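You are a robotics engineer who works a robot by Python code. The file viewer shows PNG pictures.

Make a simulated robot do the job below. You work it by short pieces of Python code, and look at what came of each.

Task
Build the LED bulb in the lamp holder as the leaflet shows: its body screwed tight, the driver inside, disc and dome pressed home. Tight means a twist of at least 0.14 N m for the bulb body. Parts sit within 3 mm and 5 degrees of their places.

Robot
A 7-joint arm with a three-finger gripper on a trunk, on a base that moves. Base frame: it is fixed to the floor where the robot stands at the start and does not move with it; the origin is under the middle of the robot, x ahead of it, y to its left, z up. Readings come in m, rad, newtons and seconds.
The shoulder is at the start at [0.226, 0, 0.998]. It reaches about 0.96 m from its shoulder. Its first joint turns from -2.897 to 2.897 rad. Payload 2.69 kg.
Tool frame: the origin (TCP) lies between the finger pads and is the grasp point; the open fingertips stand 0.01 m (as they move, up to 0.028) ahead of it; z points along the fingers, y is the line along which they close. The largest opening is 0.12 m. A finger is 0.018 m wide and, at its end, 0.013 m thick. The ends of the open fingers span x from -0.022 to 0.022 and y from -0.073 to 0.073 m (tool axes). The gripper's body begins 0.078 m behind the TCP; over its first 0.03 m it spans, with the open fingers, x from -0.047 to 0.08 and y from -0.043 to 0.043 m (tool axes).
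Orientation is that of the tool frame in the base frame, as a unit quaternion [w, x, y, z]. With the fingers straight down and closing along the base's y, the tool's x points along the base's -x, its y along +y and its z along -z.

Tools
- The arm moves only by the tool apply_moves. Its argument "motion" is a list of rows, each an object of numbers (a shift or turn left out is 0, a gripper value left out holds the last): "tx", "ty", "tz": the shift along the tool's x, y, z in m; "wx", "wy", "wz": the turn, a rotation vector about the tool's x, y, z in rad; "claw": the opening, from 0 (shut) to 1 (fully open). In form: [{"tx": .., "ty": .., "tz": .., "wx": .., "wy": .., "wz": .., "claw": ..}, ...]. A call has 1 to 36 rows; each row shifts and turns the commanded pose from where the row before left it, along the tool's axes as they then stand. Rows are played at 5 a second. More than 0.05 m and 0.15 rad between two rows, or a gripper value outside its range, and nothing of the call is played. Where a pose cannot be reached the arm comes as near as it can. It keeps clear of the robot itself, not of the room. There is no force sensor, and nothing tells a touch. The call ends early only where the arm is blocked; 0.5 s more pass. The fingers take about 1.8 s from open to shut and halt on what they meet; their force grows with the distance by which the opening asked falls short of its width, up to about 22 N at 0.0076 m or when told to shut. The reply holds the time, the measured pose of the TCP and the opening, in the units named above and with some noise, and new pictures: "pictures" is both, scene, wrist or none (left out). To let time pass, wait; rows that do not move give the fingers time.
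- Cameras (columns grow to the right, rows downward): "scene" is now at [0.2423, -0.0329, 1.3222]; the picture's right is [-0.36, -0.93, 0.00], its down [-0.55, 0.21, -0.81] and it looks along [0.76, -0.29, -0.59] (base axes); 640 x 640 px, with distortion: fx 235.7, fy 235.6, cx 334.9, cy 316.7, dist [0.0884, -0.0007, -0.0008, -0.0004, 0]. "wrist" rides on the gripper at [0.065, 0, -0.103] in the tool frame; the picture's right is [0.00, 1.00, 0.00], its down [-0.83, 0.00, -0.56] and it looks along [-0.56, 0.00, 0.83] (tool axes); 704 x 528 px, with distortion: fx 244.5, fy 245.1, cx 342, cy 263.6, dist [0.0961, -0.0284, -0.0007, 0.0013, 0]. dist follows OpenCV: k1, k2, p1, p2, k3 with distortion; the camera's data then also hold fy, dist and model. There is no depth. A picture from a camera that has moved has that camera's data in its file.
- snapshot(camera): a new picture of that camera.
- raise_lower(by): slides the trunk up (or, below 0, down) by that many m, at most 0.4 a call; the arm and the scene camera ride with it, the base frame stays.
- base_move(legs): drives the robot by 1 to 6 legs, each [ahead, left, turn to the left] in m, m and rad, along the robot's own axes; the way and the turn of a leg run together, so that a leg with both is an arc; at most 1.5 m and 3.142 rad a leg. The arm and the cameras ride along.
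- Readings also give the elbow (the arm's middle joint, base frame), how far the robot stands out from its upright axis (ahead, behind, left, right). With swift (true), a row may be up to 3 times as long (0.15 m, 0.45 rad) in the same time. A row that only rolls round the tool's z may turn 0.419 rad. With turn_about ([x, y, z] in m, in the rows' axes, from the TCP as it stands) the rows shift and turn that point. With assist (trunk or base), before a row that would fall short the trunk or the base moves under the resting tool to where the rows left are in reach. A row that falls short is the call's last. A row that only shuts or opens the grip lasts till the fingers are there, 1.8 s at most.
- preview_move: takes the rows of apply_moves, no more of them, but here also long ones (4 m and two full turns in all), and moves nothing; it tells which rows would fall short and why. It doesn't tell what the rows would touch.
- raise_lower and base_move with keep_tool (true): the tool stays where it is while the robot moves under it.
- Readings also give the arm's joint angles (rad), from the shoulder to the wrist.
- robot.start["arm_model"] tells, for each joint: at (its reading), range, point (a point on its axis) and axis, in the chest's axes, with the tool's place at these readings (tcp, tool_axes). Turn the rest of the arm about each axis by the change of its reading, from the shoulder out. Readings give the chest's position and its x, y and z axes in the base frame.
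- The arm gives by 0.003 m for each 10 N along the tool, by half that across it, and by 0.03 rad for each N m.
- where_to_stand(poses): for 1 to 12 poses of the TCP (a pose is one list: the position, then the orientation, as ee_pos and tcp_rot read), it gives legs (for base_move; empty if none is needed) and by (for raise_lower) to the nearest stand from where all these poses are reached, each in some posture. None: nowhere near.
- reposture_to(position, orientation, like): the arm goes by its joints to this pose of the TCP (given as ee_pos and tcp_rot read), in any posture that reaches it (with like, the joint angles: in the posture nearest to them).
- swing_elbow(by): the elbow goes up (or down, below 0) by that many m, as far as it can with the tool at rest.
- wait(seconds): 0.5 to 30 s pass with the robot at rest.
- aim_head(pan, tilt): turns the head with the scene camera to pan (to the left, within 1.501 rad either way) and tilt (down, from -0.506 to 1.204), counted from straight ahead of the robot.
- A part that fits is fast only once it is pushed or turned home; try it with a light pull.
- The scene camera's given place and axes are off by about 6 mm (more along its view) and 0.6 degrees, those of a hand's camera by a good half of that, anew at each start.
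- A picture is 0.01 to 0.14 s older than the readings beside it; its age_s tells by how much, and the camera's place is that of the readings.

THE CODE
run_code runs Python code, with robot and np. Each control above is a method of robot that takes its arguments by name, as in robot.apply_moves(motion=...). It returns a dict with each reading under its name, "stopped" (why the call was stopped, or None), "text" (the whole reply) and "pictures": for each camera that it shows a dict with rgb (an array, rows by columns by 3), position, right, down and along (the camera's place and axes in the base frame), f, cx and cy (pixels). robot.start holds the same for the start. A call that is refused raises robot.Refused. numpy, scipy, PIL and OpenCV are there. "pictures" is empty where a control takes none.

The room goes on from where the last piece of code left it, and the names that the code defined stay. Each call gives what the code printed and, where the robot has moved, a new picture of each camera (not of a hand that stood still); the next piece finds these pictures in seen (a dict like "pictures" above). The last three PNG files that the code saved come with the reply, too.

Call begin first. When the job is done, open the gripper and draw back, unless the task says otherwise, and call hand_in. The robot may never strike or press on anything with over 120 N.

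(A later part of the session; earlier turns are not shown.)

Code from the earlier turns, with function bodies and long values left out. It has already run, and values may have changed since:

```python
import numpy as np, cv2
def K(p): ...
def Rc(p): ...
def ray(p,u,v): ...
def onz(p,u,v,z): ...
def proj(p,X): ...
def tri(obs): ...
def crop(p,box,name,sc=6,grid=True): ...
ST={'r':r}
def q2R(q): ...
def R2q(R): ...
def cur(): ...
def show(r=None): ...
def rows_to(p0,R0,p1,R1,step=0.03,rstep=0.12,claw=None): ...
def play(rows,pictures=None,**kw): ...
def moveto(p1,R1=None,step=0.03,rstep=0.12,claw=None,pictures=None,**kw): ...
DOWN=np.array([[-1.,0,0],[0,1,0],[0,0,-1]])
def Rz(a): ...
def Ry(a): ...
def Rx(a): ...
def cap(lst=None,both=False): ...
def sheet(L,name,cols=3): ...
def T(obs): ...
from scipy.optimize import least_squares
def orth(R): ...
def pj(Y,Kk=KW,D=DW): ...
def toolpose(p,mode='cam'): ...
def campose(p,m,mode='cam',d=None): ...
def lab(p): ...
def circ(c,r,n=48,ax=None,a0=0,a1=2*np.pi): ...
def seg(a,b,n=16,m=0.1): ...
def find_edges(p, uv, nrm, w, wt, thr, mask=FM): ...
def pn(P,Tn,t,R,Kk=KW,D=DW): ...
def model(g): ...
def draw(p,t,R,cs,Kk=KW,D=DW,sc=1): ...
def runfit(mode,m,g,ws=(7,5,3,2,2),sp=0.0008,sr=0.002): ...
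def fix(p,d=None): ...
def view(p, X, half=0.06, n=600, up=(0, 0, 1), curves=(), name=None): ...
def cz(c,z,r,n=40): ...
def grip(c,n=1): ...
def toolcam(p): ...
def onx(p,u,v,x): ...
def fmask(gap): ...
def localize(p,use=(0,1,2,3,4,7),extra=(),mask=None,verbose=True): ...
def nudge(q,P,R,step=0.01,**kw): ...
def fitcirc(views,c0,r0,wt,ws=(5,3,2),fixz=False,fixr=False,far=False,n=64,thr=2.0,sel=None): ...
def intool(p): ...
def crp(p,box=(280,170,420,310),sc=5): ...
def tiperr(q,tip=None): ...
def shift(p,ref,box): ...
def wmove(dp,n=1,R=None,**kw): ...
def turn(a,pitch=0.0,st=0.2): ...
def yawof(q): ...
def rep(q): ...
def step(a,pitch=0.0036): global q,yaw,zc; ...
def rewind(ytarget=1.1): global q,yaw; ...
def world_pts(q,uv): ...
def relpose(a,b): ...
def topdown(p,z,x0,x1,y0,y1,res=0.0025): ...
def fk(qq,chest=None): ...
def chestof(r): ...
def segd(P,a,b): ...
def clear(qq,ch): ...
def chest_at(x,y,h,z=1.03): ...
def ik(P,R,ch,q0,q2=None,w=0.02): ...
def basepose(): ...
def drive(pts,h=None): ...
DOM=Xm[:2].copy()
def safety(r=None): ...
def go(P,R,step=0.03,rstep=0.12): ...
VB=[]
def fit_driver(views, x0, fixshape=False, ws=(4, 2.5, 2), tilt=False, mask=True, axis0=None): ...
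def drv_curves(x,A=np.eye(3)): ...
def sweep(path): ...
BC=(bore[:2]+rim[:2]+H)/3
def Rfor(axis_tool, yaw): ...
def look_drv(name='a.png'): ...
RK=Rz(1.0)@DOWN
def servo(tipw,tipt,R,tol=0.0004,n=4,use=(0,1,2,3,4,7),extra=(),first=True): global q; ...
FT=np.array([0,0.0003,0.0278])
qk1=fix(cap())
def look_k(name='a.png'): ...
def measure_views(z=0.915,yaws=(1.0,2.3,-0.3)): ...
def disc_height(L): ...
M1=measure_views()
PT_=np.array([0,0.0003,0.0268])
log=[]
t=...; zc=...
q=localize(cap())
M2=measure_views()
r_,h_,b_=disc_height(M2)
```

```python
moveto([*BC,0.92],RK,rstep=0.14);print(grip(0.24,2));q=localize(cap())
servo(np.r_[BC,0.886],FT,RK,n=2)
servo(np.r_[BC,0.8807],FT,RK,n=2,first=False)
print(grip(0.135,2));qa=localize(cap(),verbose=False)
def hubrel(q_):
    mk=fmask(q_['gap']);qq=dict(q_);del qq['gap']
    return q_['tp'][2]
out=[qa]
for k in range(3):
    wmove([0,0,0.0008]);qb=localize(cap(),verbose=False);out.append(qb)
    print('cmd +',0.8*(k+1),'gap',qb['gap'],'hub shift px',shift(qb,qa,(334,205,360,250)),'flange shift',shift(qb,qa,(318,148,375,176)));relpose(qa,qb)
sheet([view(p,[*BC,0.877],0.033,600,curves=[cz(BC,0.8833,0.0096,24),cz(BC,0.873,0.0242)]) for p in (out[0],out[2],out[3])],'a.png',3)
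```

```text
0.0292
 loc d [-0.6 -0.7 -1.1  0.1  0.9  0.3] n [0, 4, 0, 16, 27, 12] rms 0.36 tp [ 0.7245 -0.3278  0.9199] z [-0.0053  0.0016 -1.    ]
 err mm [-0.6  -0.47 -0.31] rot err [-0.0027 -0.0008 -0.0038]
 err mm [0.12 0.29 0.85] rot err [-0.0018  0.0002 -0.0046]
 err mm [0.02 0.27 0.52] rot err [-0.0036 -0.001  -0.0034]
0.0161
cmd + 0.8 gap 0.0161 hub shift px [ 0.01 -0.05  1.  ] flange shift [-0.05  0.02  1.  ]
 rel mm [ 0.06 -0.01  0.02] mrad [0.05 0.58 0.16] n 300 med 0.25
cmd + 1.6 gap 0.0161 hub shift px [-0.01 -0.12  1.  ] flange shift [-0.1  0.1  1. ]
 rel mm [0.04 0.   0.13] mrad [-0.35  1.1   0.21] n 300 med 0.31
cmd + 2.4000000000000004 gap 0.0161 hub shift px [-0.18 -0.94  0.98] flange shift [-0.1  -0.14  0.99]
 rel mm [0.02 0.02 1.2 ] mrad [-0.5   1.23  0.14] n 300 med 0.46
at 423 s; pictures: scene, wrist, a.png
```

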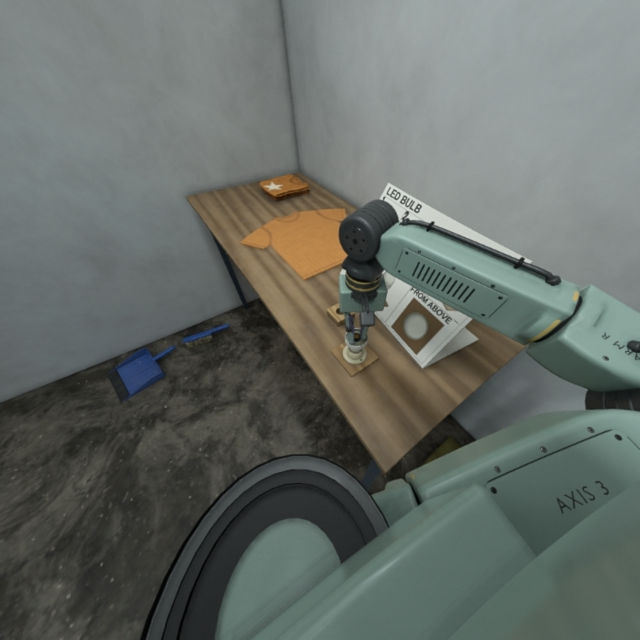

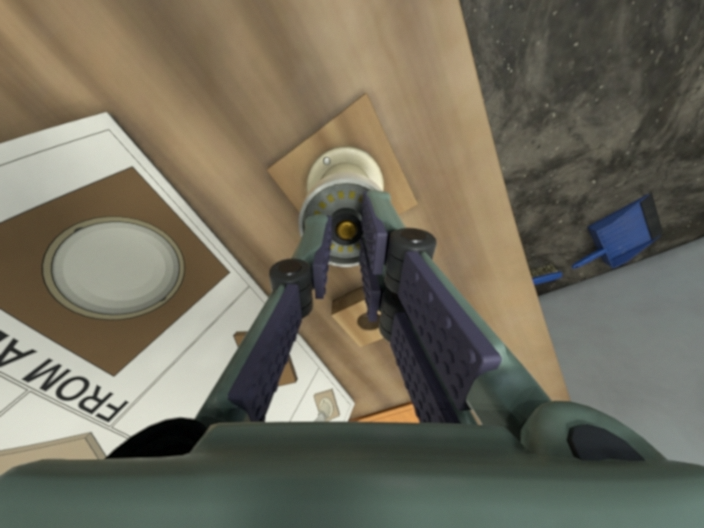

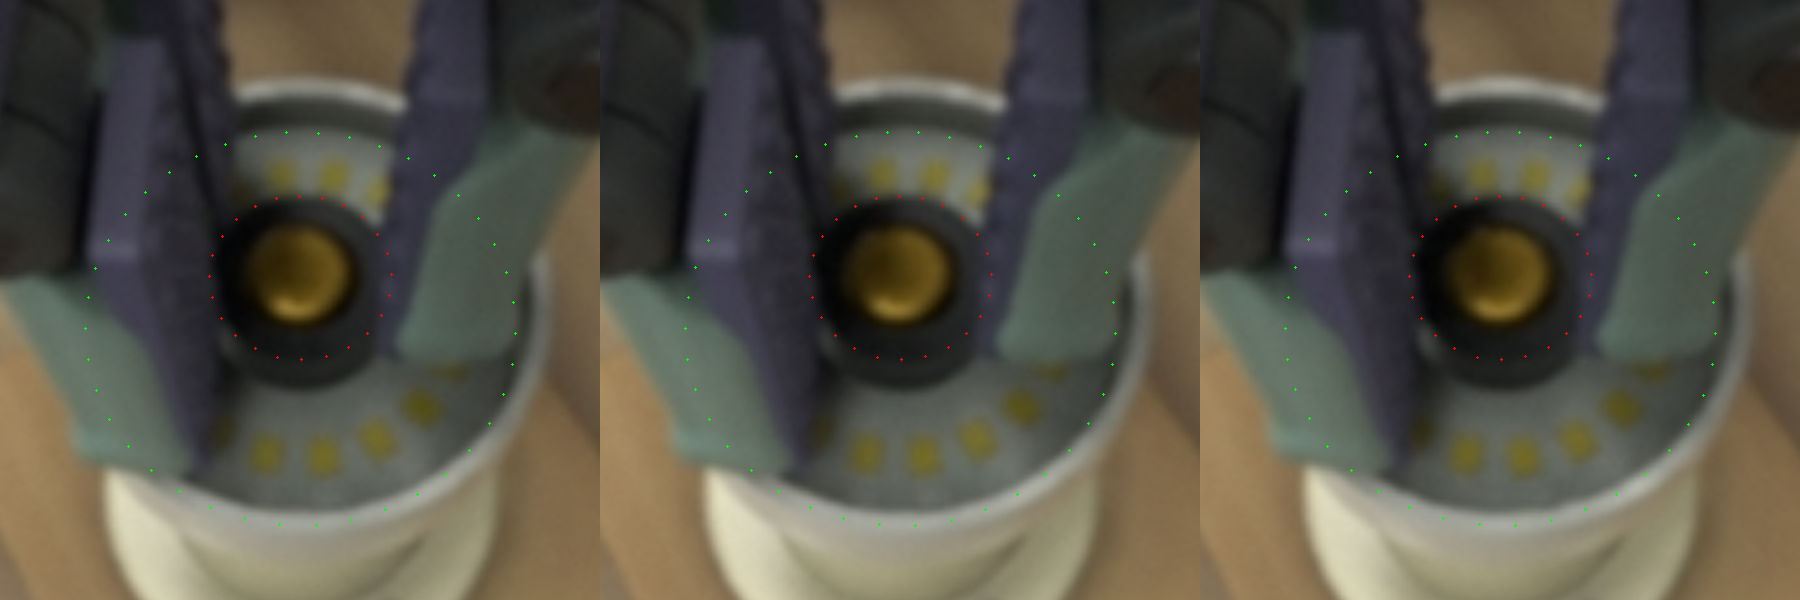

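```python
print(q['tp'],qa['tp'],[o['tp'][2].round(4) for o in out]);relpose(q,qa)
sheet([view(intool(p),[0,0,0.027],0.028,800,up=(0,0,-1),curves=[[[0.009,-p['gap']/2,0.0278],[-0.009,-p['gap']/2,0.0278],[0.022,p['gap']/2,0.0278],[0.004,p['gap']/2,0.0278],[-0.004,p['gap']/2,0.0278],[-0.022,p['gap']/2,0.0278]]]) for p in (q,qa,qk1,log[-1])],'a.png',2)
```

```text
[ 0.72544479 -0.32860499  0.90901681] [ 0.72566101 -0.32873121  0.9106279 ] [np.float64(0.9106), np.float64(0.9106), np.float64(0.9108), np.float64(0.9118)]
 rel mm [ 0.17 -0.07  1.46] mrad [ 0.53 -0.97 -0.09] n 300 med 0.6
at 423 s; pictures: a.png
```

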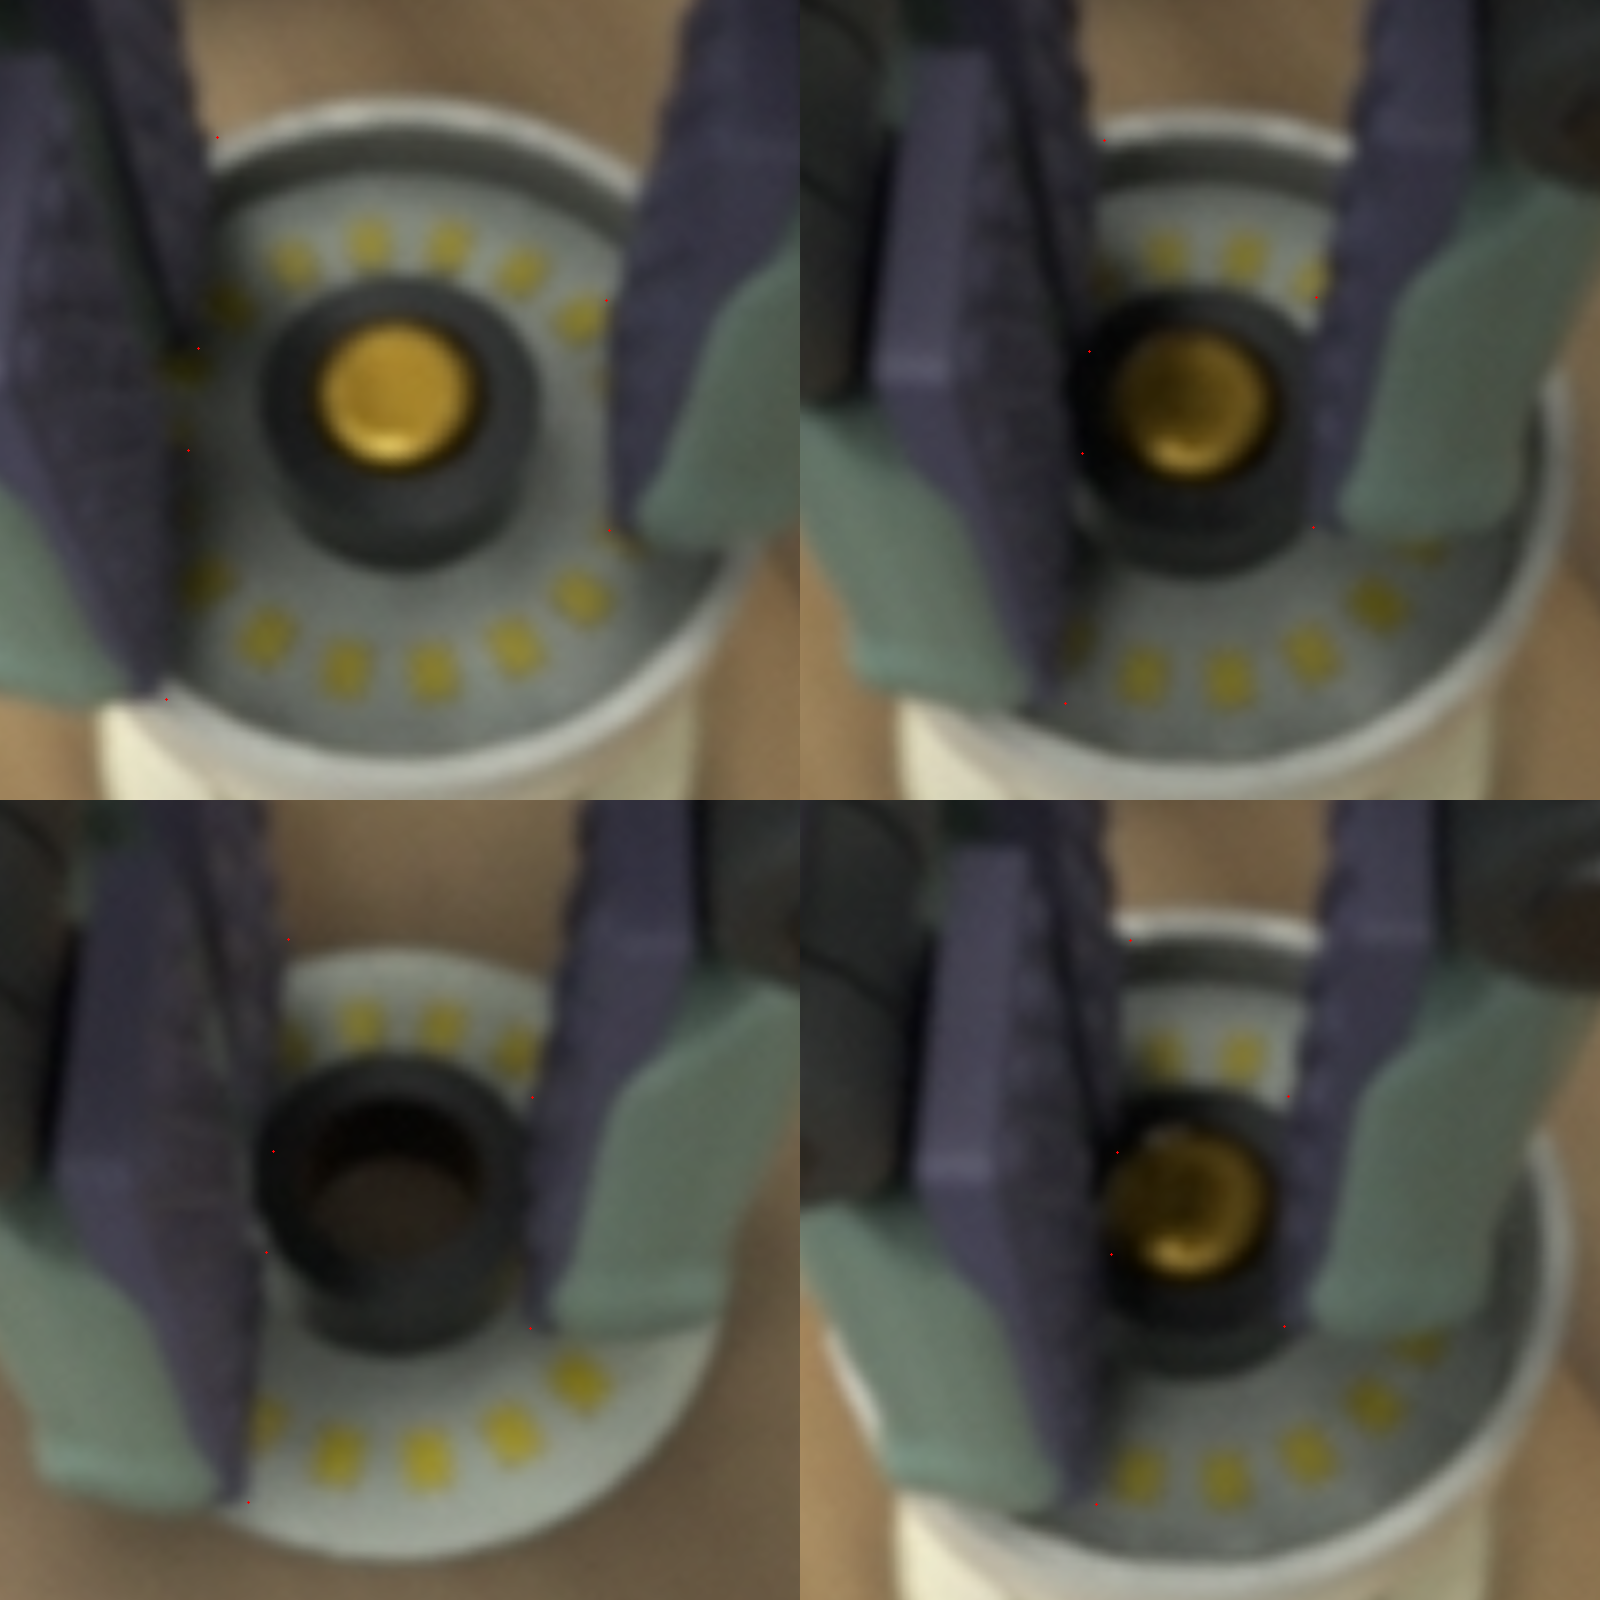

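```python
print(grip(0.205,2));q=localize(cap(),verbose=False)
TC0=np.array([0,0.0003,0.0])
servo(np.r_[BC,0.9077],TC0,RK,n=4,first=False)
q0=q;print(q0['tp'])
print(grip(0.145,3));qa=localize(cap(),verbose=False);relpose(q0,qa)
out=[qa]
for k in range(4):
    wmove([0,0,0.0006]);qb=localize(cap(),verbose=False);out.append(qb)
    print('cmd +',round(0.6*(k+1),1),'gap',qb['gap'],'hub shift px',shift(qb,qa,(334,205,360,250)),'LED',shift(qb,qa,(322,192,358,208)));d=relpose(qa,qb)
    if 0.0006*(k+1)-d[2]>0.0012: break
sheet([view(p,[*BC,0.877],0.033,600,curves=[cz(BC,0.8833,0.0096,24),cz(BC,0.873,0.0242)]) for p in (q0,out[0],out[-1])],'a.png',3)
```

```text
0.0251
 err mm [-0.1   0.22  0.65] rot err [-0.0027 -0.0021 -0.004 ]
 err mm [-0.1   0.24  0.61] rot err [-0.0025 -0.0019 -0.0039]
 err mm [ 0.54 -0.32  0.73] rot err [ 0.0012  0.0012 -0.0041]
 err mm [ 0.4  -0.2   0.62] rot err [ 0.0012  0.0012 -0.0045]
[ 0.7258454  -0.32916826  0.90832169]
0.0188
 rel mm [-0.16  0.04 -0.23] mrad [0.82 0.38 0.51] n 300 med 0.36
cmd + 0.6 gap 0.0188 hub shift px [0.02 0.02 1.  ] LED [0.03 0.02 1.  ]
 rel mm [ 0.03 -0.   -0.01] mrad [-0.02  0.03 -0.03] n 293 med 0.19
cmd + 1.2 gap 0.0188 hub shift px [-0.04  0.03  1.  ] LED [-0.09  0.09  1.  ]
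 rel mm [-0.02  0.01  0.01] mrad [-0.43 -0.14 -0.01] n 293 med 0.37
cmd + 1.8 gap 0.0188 hub shift px [-0.05 -0.07  1.  ] LED [ 0.02 -0.08  0.99]
 rel mm [-0.03  0.03  0.14] mrad [-1.2  -0.12  0.21] n 293 med 0.32
at 430 s; pictures: scene, wrist, a.png
```

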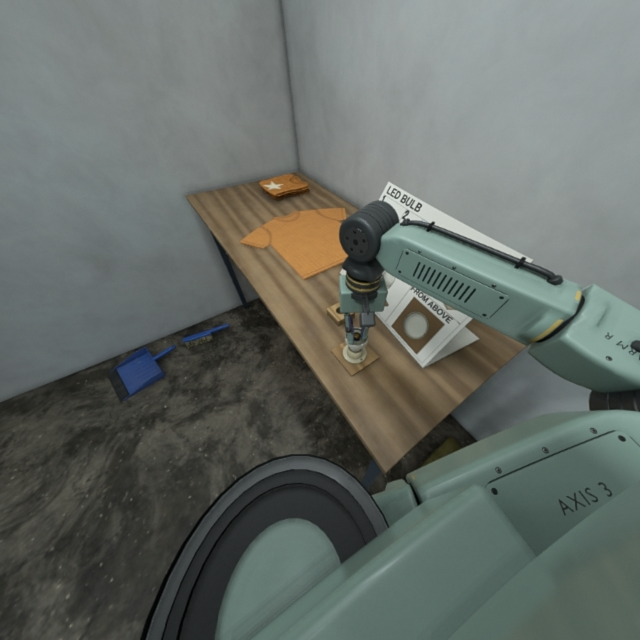

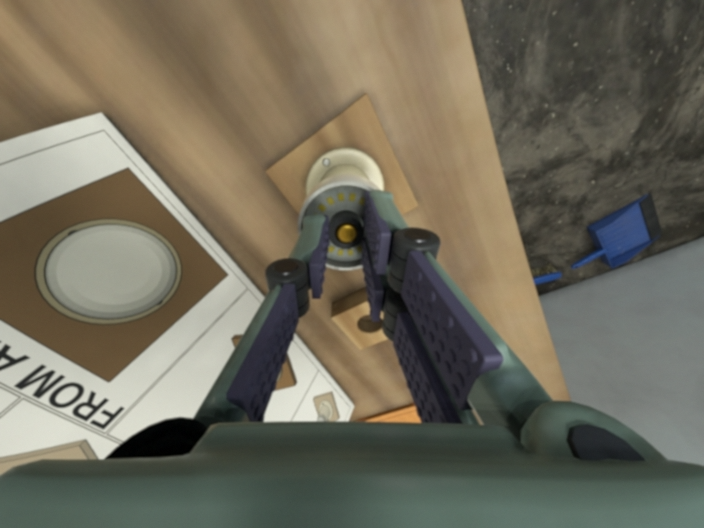

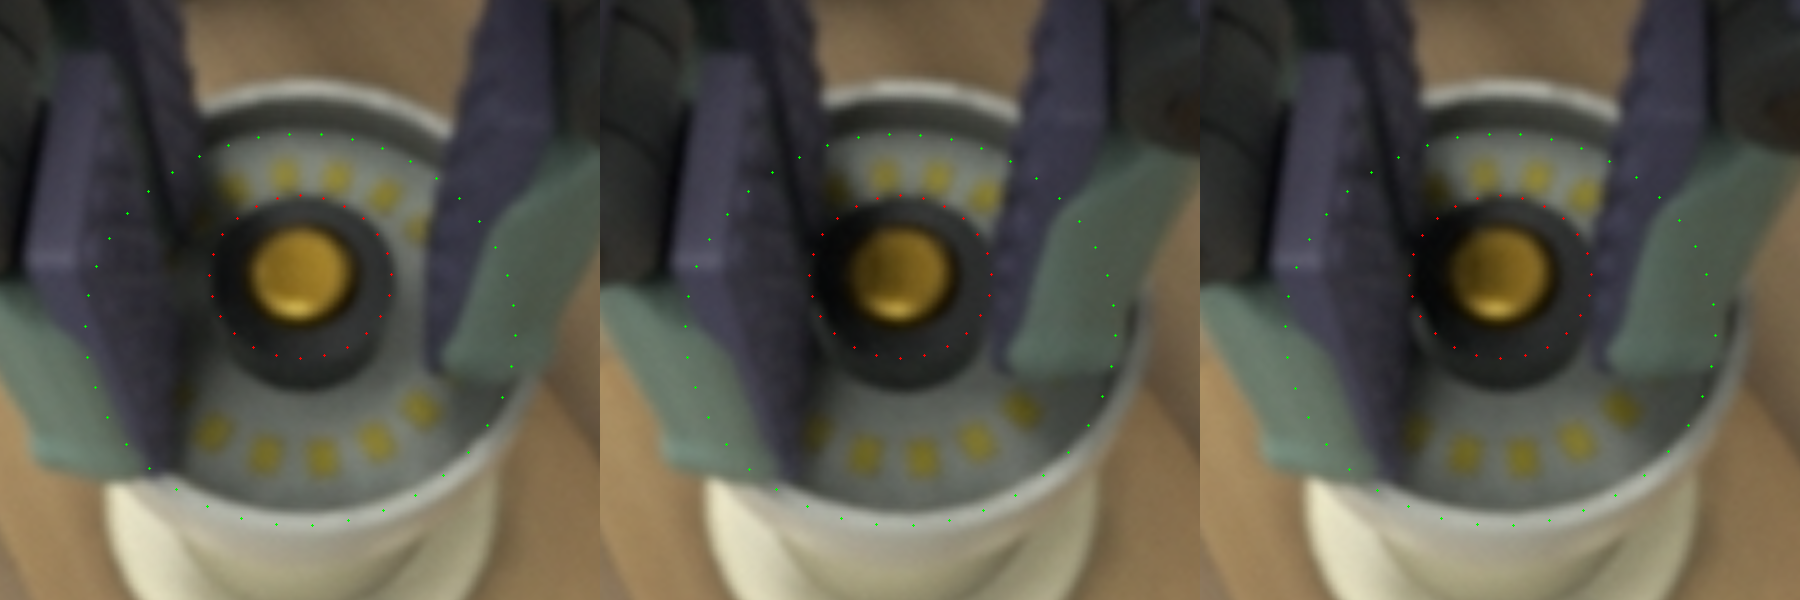

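```python
for k in range(3):
    wmove([0,0,0.0005]);qb=localize(cap(),verbose=False);out.append(qb)
    print('cmd +',round(1.8+0.5*(k+1),1),'gap',qb['gap'],'hub shift px',shift(qb,qa,(334,205,360,250)),'LED',shift(qb,qa,(322,192,358,208)),'rim',shift(qb,qa,(335,258,358,276)));d=relpose(qa,qb)
grip(0.22,2);qc_=localize(cap(),verbose=False);print('after release');relpose(qb,qc_)
sheet([view(p,[*BC,0.877],0.033,600,curves=[cz(BC,0.8833,0.0096,24),cz(BC,0.873,0.0242)]) for p in (out[0],out[-1],qc_)],'a.png',3)
```

```text
cmd + 2.3 gap 0.0188 hub shift px [-0.08 -0.11  0.99] LED [ 0.15 -0.18  0.98] rim [-0.22 -0.16  0.99]
 rel mm [-0.04  0.07  0.22] mrad [-1.35 -0.14  0.18] n 293 med 0.47
cmd + 2.8 gap 0.017 hub shift px [ 0.03 -2.24  0.96] LED [ 0.24 -2.1   0.93] rim [-0.72 -2.37  0.95]
 rel mm [0.1  0.17 2.43] mrad [-0.47 -0.58 -0.46] n 291 med 0.37
cmd + 3.3 gap 0.017 hub shift px [ 0.01 -2.11  0.97] LED [ 0.15 -1.96  0.94] rim [-0.79 -2.26  0.96]
 rel mm [0.02 0.13 2.43] mrad [-0.65 -0.62 -0.65] n 291 med 0.54
after release
 rel mm [ 0.01  0.01 -0.02] mrad [-0.05  0.06  0.01] n 300 med 0.21
at 434 s; pictures: scene, wrist, a.png
```

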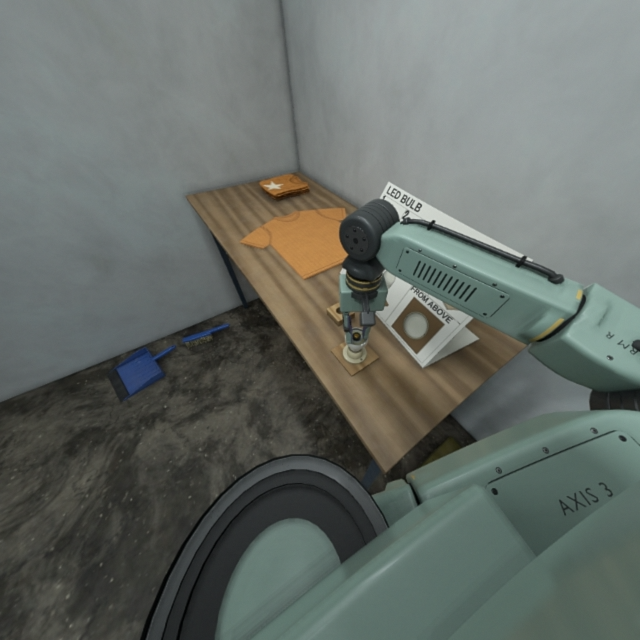

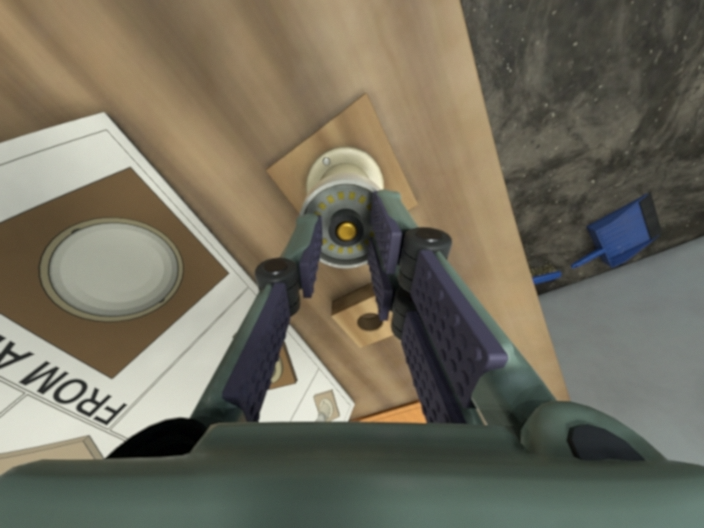

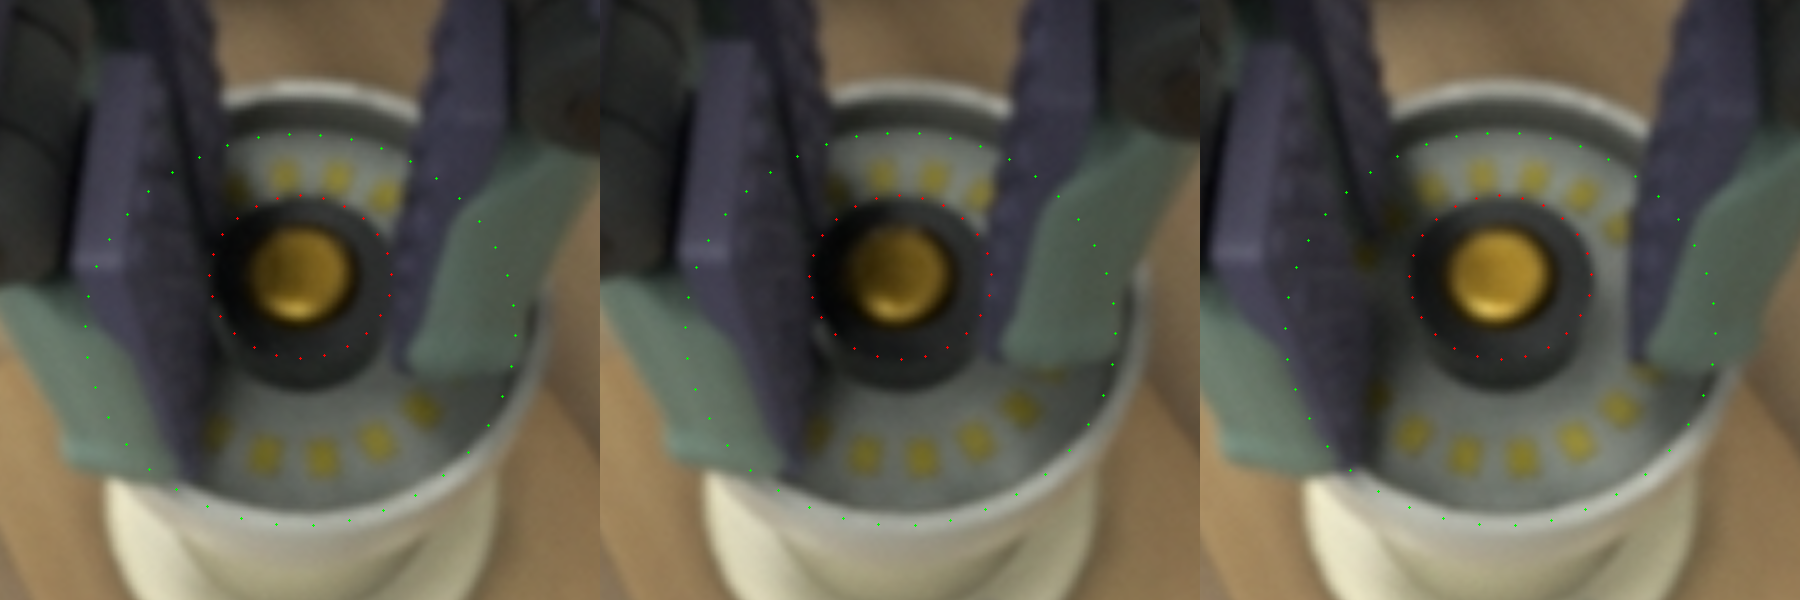

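```python
wmove([0,0,0.005]);print(grip(0.105,2));q=localize(cap(),verbose=False)
servo(np.r_[BC,0.8865],PT_,RK,n=2,first=False)
t=q['tp']+q['tR']@PT_;dz=0.8837-0.009-t[2]
wmove([0,0,dz],6);q=localize(cap(),verbose=False);print((q['tp']+q['tR']@PT_).round(4),q['gap'])
wmove([0,0,0.02],5);grip(0.7);wmove([0,0,0.06],3);q=localize(cap());show()
# dome shape from earlier views
def fit_sphere(views,x0,ws=(5,3,2)):
    x=np.array(x0,float)
    def pts(x,q):
        v=x[:3]-q['position'];D=np.linalg.norm(v);v/=D;a=np.cross(v,[0,0,1]);a/=np.linalg.norm(a);u=np.cross(a,v)
        t=np.linspace(-0.15,np.pi+0.15,40);c=x[:3]-v*x[3]**2/D;rr=x[3]*np.sqrt(1-x[3]**2/D**2)
        return c+rr*(np.cos(t)[:,None]*a+np.sin(t)[:,None]*u),-np.sin(t)[:,None]*a+np.cos(t)[:,None]*u
    for w_ in ws:
        O=[]
        for q in views:
            P,Tn=pts(x,q);uv,n,good=pn(P,Tn,q['position'],Rc(q));e,ok=find_edges(q,uv,n,w_,(-1,0.5,0.5),1.5,fmask(q['gap']));ok&=good;O.append((e[ok],n[ok],ok))
        def f(x):
            rr=np.concatenate([((pj((pts(x,q)[0][ok]-q['position'])@Rc(q))-e)*n).sum(1)/0.5 for q,(e,n,ok) in zip(views,O)])
            return np.r_[np.sign(rr)*np.sqrt(np.log1p(rr**2)),(x[2:]-x0[2:])/0.003]
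        so=least_squares(f,x,x_scale=0.001);x=so.x
    print(' sphere',x.round(4),len(so.fun),np.sqrt(np.mean(so.fun**2)).round(2));return x
sp=fit_sphere(VB,np.array([*DOM,0.816,0.0285]))
sheet([view(p,sp[:3],0.045,600,curves=[cz(sp,sp[2],sp[3]),cz(sp,0.799,0.024)]) for p in (VB[0],VB[2],VB[3])],'a.png',3)
```

```text
0.0124
 err mm [-0.38 -0.56 -0.03] rot err [ 0.0002  0.0006 -0.0041]
 err mm [0.32 0.21 0.16] rot err [ 0.0006  0.0013 -0.0046]
[ 0.7252 -0.3285  0.883 ] 0.0121
 loc d [ 0.8 -0.4  0.3 -0.2 -0.5  0.3] n [0, 6, 0, 4, 30, 10] rms 0.46 tp [ 0.7251 -0.3299  0.982 ] z [ 9.e-04  3.e-04 -1.e+00]
t 443.5 pos [ 0.7247 -0.3314  0.9817] z [ 0.  0. -1.] x [-0.544 -0.839 -0.   ] gap 0.0837 q [1.799, 1.829, -1.157, 2.133, 2.016, -1.765, 0.841] stop None
 sphere [ 1.1492 -0.3381  0.812   0.0285] 119 0.73
at 444 s; pictures: scene, wrist, a.png
```

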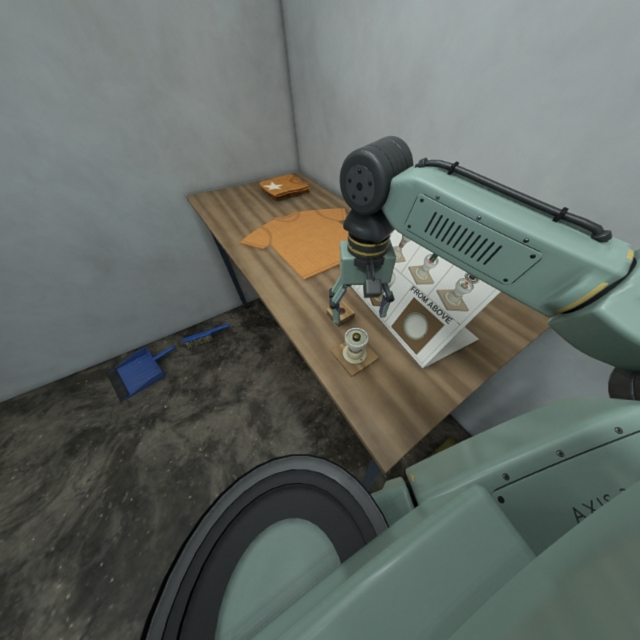

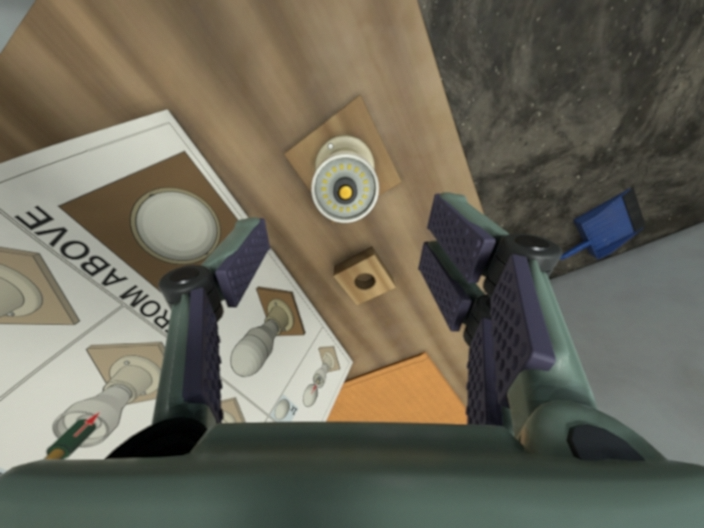

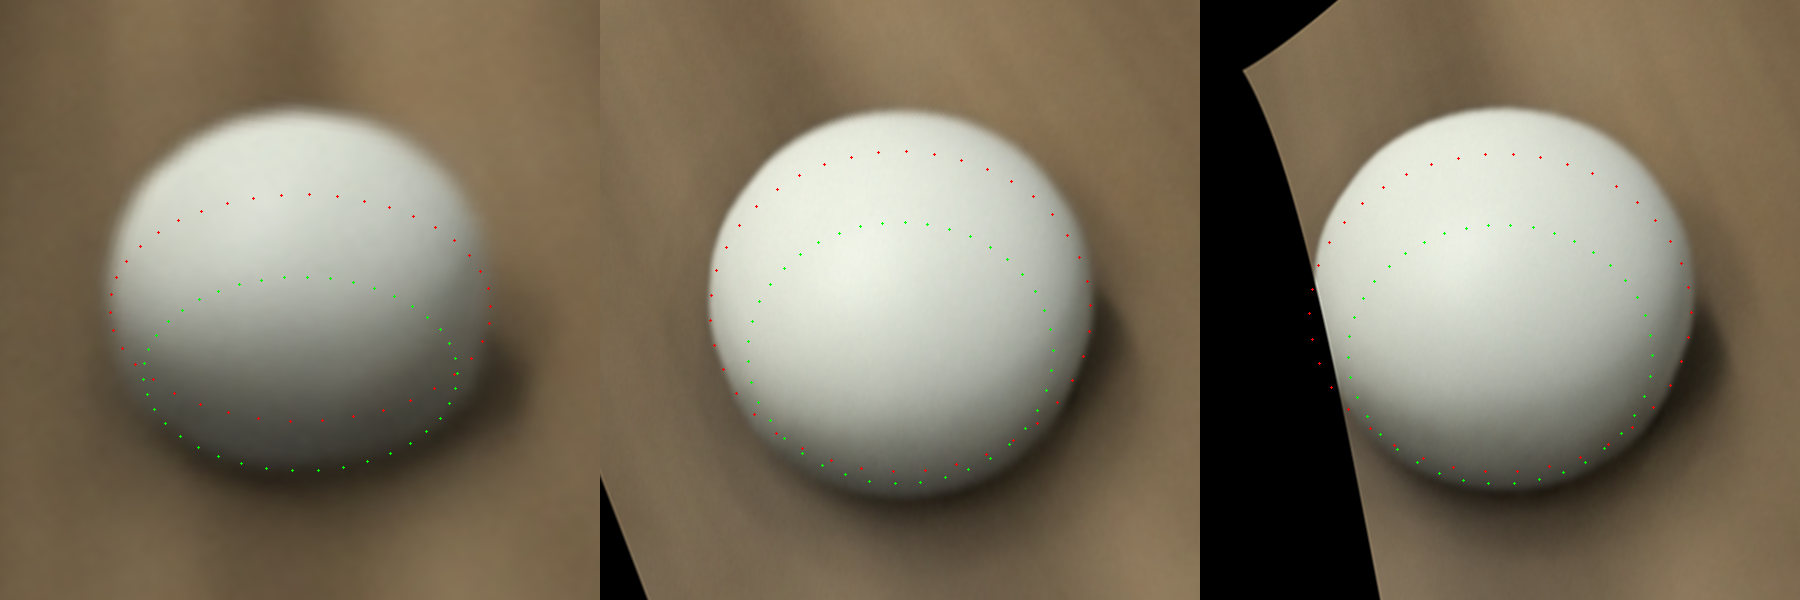

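```python
b_=basepose();Pr=np.r_[b_[:2],0]+Rz(b_[2])@[0.43,-0.22,1.02]
go(Pr,Rz(b_[2]+0.5)@DOWN,0.03)
m=sweep([basepose(),(0.42,-0.80,0.6),(0.55,-0.875,0.6)]);print('sweep clearance',m)
if m>0.05:
    r=robot.base_move(legs=[[0,0,float(0.6-b_[2])]]);ST['r']=r;print(r['stopped'])
    r=drive([(0.55,-0.875)]);show();safety()
    r=robot.aim_head(pan=0.0,tilt=0.7);ST['r']=r
```

```text
t 445.5 pos [ 0.7056 -0.4067  1.0208] z [ 0.005  0.007 -1.   ] x [ 0.336 -0.942 -0.005] gap 0.0837 q [2.033, 1.857, -0.972, 2.243, 2.178, -1.815, -0.133] stop None
  leaflet fing 0.158 wall 0.436 elbow [ 0.75 -0.75  1.15]
sweep clearance 0.066
None
base [0.5437, -0.8762, 0.585] None
t 449.8 pos [ 1.0263 -0.8197  1.0203] z [ 0.006  0.001 -1.   ] x [-0.459 -0.888 -0.004] gap 0.0837 q [2.033, 1.857, -0.976, 2.241, 2.178, -1.817, -0.131] stop None
  leaflet upper 0.288 wall 0.172 elbow [ 0.81 -1.08  1.15]
at 451 s; pictures: scene, wrist
```

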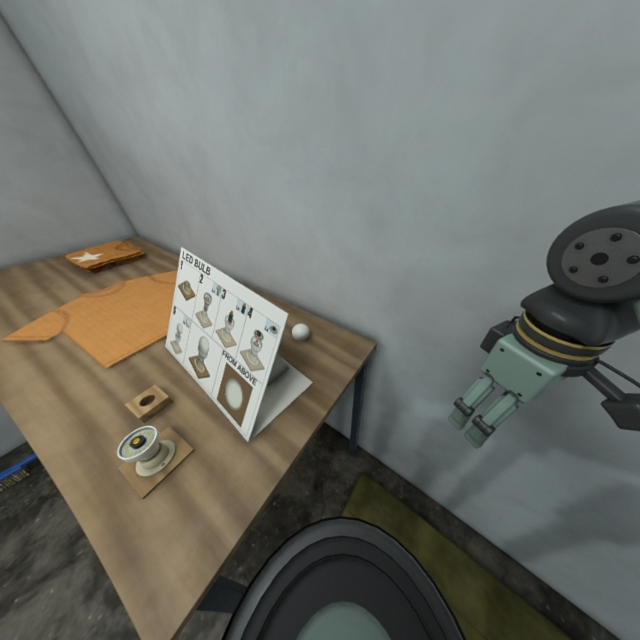

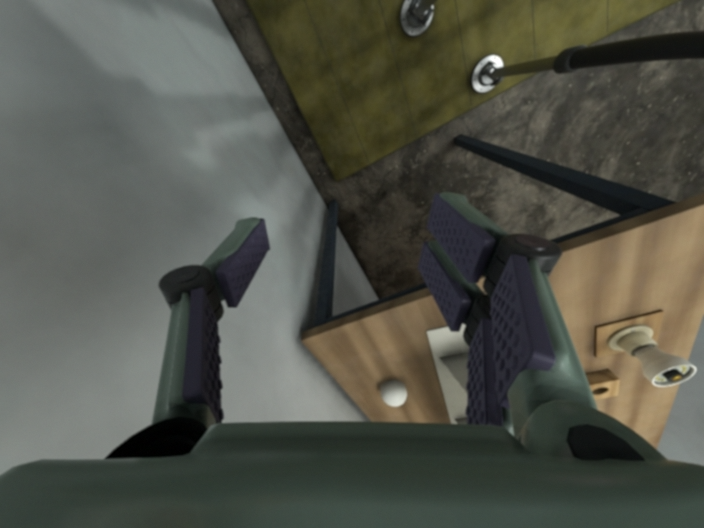

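```python
go([1.12,-0.62,0.95],Rz(1.4)@Ry(-0.3)@DOWN)
go([1.135,-0.46,0.86],Rz(1.45)@Ry(-0.6)@DOWN,0.02);VM=[fix(cap(both=True))]
go([1.142,-0.40,0.85],Rz(1.45)@Ry(-0.6)@DOWN,0.02);VM.append(fix(cap(both=True)))
sheet([view(p,sp[:3],0.04,800,curves=[cz(sp,sp[2],sp[3]),cz(sp,0.799,0.024),[[sp[0],sp[1],0.8+0.01*k] for k in range(6)]]) for p in VM],'a.png',2)
```

```text
t 453.3 pos [ 1.1208 -0.6188  0.9495] z [ 0.05   0.291 -0.956] x [-0.162 -0.942 -0.295] gap 0.0837 q [1.52, 1.756, -1.248, 2.142, 1.946, -1.438, -0.131] stop None
  leaflet wrist 0.161 wall 0.092 elbow [ 0.97 -1.01  1.1 ]
t 455.8 pos [ 1.1345 -0.4613  0.8606] z [ 0.068  0.558 -0.827] x [-0.102 -0.821 -0.562] gap 0.0837 q [1.246, 1.58, -1.477, 2.107, 1.627, -1.049, 0.002] stop None
  leaflet wrist 0.118 wall 0.081 elbow [ 1.04 -0.94  1.03]
t 457.5 pos [ 1.143  -0.3987  0.85  ] z [ 0.068  0.558 -0.827] x [-0.102 -0.821 -0.562] gap 0.0837 q [1.068, 1.58, -1.511, 1.991, 1.564, -1.026, 0.073] stop None
  leaflet wrist 0.099 wall 0.074 elbow [ 1.07 -0.89  1.03]
at 458 s; pictures: scene, wrist, a.png
```

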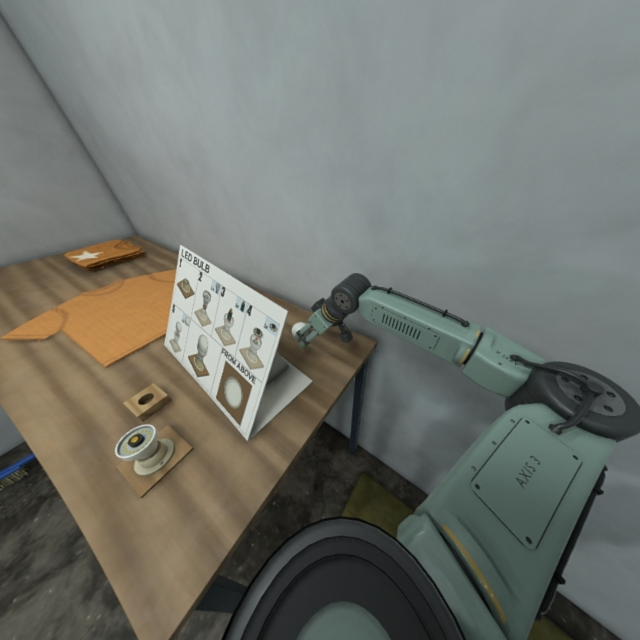

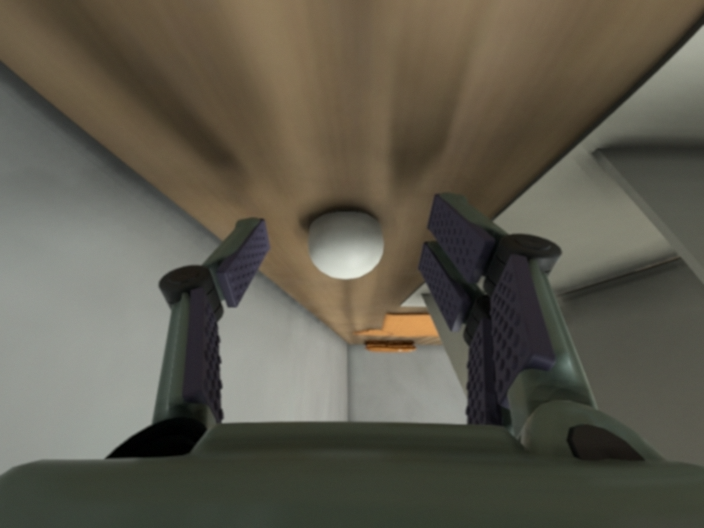

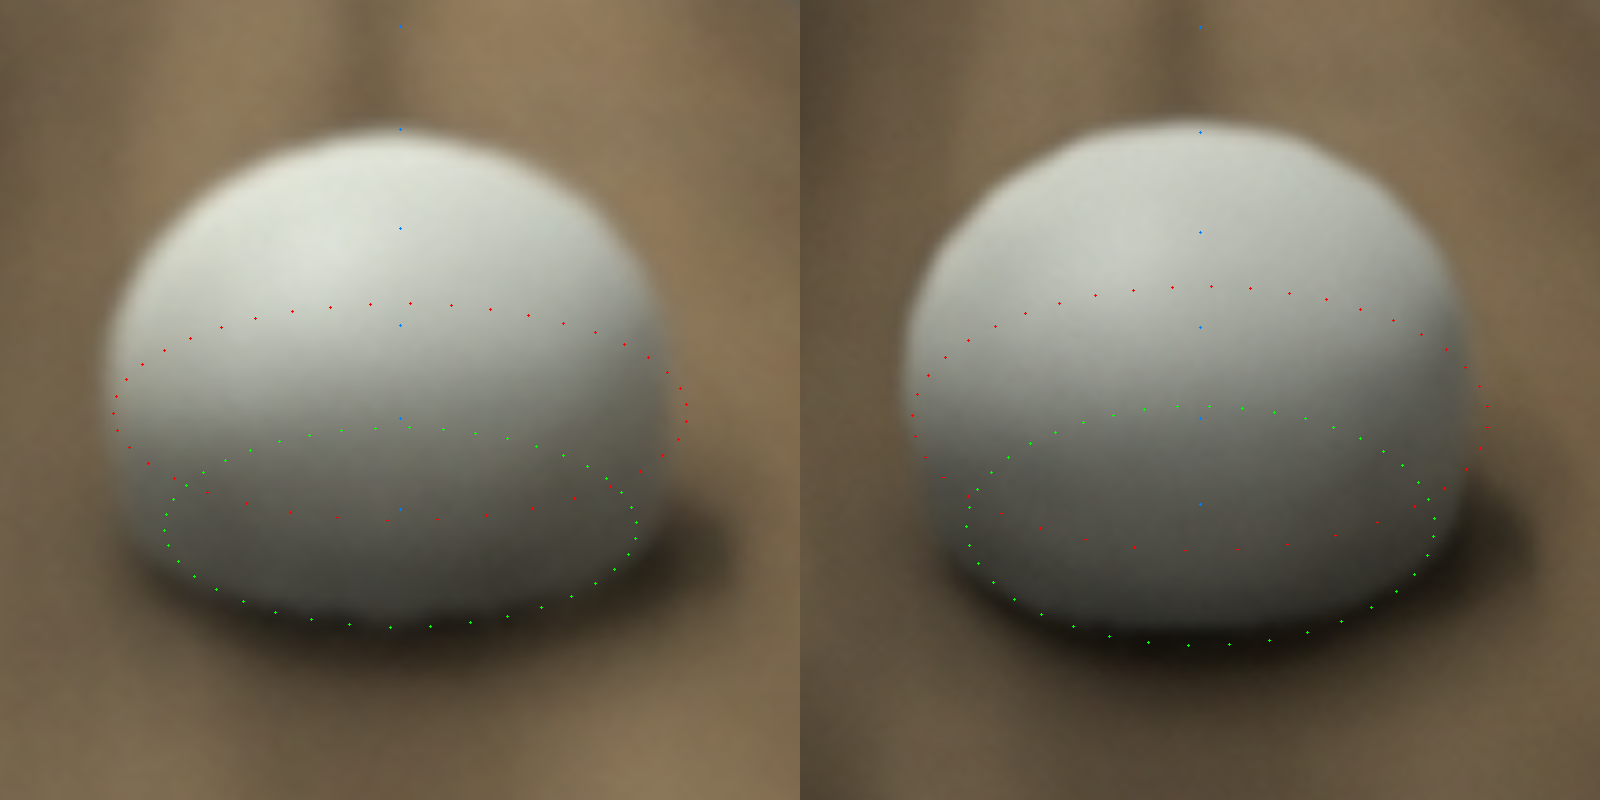

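```python
def ell_pts(x,q,t0=-0.1,A=np.eye(3),n=40):
    S=A@np.diag([x[3],x[3],x[4]]);Si=np.linalg.inv(S)
    v=Si@(x[:3]-q['position']);D=np.linalg.norm(v);v/=D;a=np.cross(v,[0,0,1]);a/=np.linalg.norm(a);u=np.cross(a,v)
    t=np.linspace(t0,np.pi-t0,n);P=-v/D+np.sqrt(1-1/D**2)*(np.cos(t)[:,None]*a+np.sin(t)[:,None]*u)
    return x[:3]+P@S.T,(-np.sin(t)[:,None]*a+np.cos(t)[:,None]*u)@S.T/x[3]
def fit_ell(views,x0,ws=(4,2.5,2),sig=(0.003,0.003,0.003),t0=-0.1,A=np.eye(3),wt=(-1,0.7,0.7)):
    x0=np.array(x0,float);x=x0.copy()
    for w_ in ws:
        O=[]
        for q in views:
            P,Tn=ell_pts(x,q,t0,A);uv,n,good=pn(P,Tn,q['position'],Rc(q));e,ok=find_edges(q,uv,n,w_,wt,1.5,fmask(q['gap']));ok&=good;O.append((e[ok],n[ok],ok))
        def f(x):
            rr=np.concatenate([((pj((ell_pts(x,q,t0,A)[0][ok]-q['position'])@Rc(q))-e)*n).sum(1)/0.5 for q,(e,n,ok) in zip(views,O)])
            return np.r_[np.sign(rr)*np.sqrt(np.log1p(rr**2)),(x[2:]-x0[2:])/np.array(sig)]
        so=least_squares(f,x,x_scale=0.001);x=so.x
    print(' ell',x.round(4),len(so.fun),np.sqrt(np.mean(so.fun**2)).round(2));return x
RM=Rz(1.3)@DOWN
go([1.142,-0.42,0.90],Rz(1.4)@Ry(-0.3)@DOWN,0.02)
go([1.148,-0.338,0.895],RM,0.02);VM.append(fix(cap(both=True)))
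el=fit_ell(VM+[VB[0],VB[2],VB[3]],[1.148,-0.338,0.814,0.0285,0.026])
for p in VM: fit_ell([p],el,sig=(0.0005,1e-6,1e-6))
```

```text
t 458.8 pos [ 1.1423 -0.42    0.9007] z [ 0.051  0.294 -0.954] x [-0.155 -0.942 -0.299] gap 0.0837 q [0.958, 1.784, -1.449, 1.862, 1.777, -1.321, 0.106] stop None
  leaflet wrist 0.094 wall 0.069 elbow [ 1.08 -0.85  1.1 ]
t 460.3 pos [ 1.1485 -0.3379  0.8952] z [-0.008 -0.003 -1.   ] x [-0.275 -0.962  0.005] gap 0.0837 q [0.515, 1.841, -1.613, 1.4, 1.852, -1.581, 0.175] stop None
  leaflet wrist 0.095 wall 0.054 elbow [ 1.08 -0.69  1.12]
 ell [ 1.1487 -0.339   0.8169  0.0279  0.0226] 233 0.96
 ell [ 1.148  -0.3411  0.8161  0.0279  0.0226] 43 0.5
 ell [ 1.1481 -0.3384  0.8165  0.0279  0.0226] 42 0.47
 ell [ 1.1479 -0.3399  0.8166  0.0279  0.0226] 43 0.35
at 461 s; pictures: scene, wrist
```

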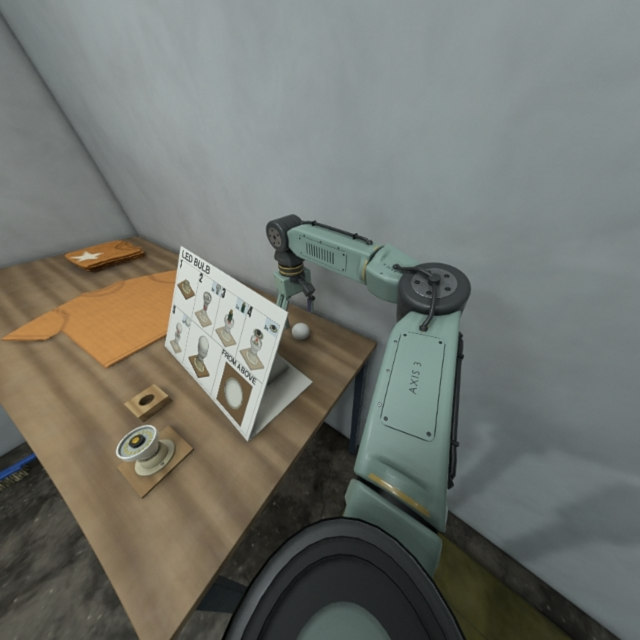

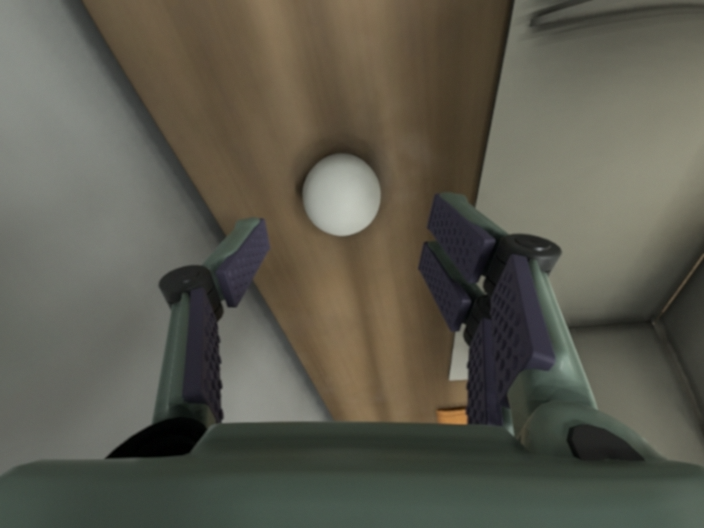

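```python
q=VM[-1];e1=fit_ell([q],el,sig=(0.0003,1e-6,1e-6))
nudge(q,[e1[0],e1[1],0.86],RM,0.015);q=fix(cap());safety();e1=fit_ell([q],el,sig=(0.0003,1e-6,1e-6))
nudge(q,[e1[0],e1[1],0.834],RM,0.01);q=fix(cap(both=True));show();safety();e1=fit_ell([q],el,sig=(0.0005,1e-6,1e-6))
cm=q['tR'].T@(e1[:3]-q['tp']);print('dome centre in tool',cm.round(4),q['tp'],q['tR'][:,2])
```

```text
ell [ 1.1478 -0.34    0.8168  0.0279  0.0226] 43 0.35
  leaflet wrist 0.095 wall 0.054 elbow [ 1.08 -0.7   1.1 ]
 ell [ 1.1488 -0.339   0.8167  0.0279  0.0226] 43 0.4
t 463.1 pos [ 1.1493 -0.3396  0.8344] z [-0.003  0.    -1.   ] x [-0.265 -0.964  0.   ] gap 0.0837 q [0.529, 1.758, -1.669, 1.447, 1.773, -1.499, 0.187] stop None
  leaflet wrist 0.098 wall 0.052 elbow [ 1.09 -0.7   1.09]
 ell [ 1.1487 -0.3402  0.8158  0.0279  0.0226] 43 0.53
dome centre in tool [-0.0001  0.0002  0.0178] [ 1.14889876 -0.34035342  0.83363774] [-4.35316647e-03 -7.88579615e-04 -9.99990214e-01]
at 463 s; pictures: scene, wrist
```

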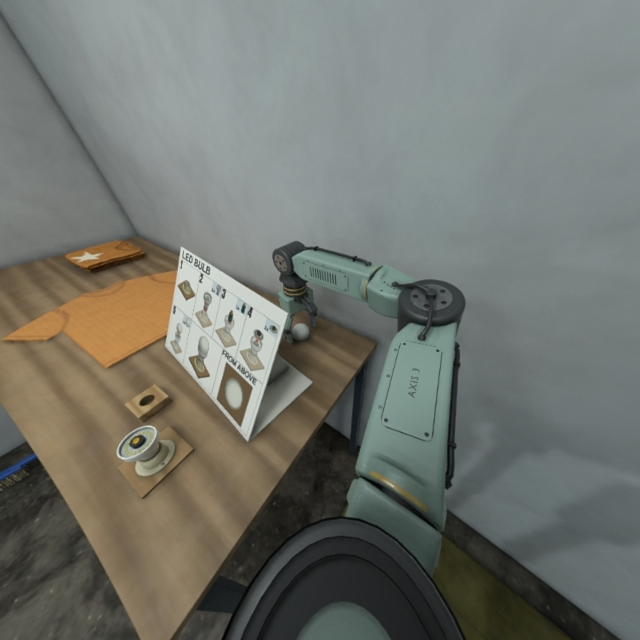

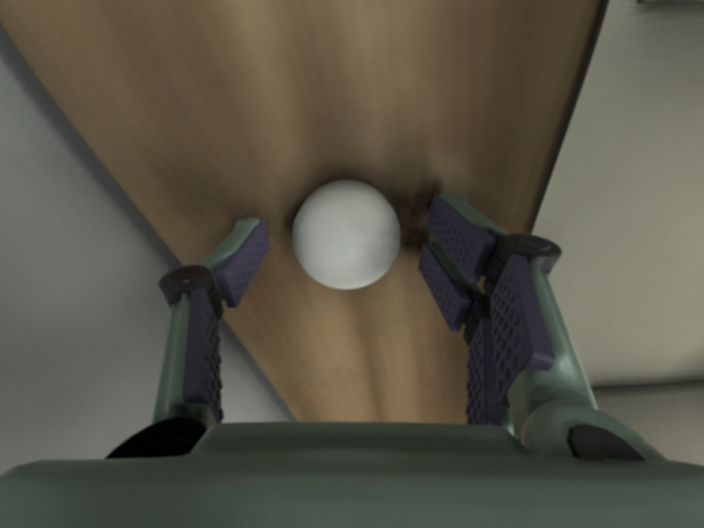

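```python
qm0=q
print(grip(0.5));print(grip(0.41,2));qm1=fix(cap())
wmove([0,0,0.025],5);qm2=fix(cap(both=True));show();safety()
elt=np.r_[cm,el[3],el[4]]
def dome_in_hand(p): return fit_ell([intool(p)],elt,sig=(0.0003,1e-6,1e-6),ws=(3,2),t0=-3.0)
def dome_curves(p):
    tc=intool(p);a=ell_pts(elt,tc,0,n=30)[0];b=ell_pts(elt,tc,-np.pi,n=60)[0];return [b]
sheet([view(intool(p),cm,0.036,600,up=(0,0,-1),curves=dome_curves(p)) for p in (qm0,qm1,qm2)],'a.png',3)
```

```text
0.0594
0.0538
t 467.3 pos [ 1.1499 -0.3402  0.8591] z [-0.003  0.    -1.   ] x [-0.265 -0.964  0.   ] gap 0.0538 q [0.527, 1.794, -1.649, 1.435, 1.808, -1.527, 0.178] stop None
  leaflet wrist 0.097 wall 0.053 elbow [ 1.09 -0.7   1.1 ]
at 467 s; pictures: scene, wrist, a.png
```

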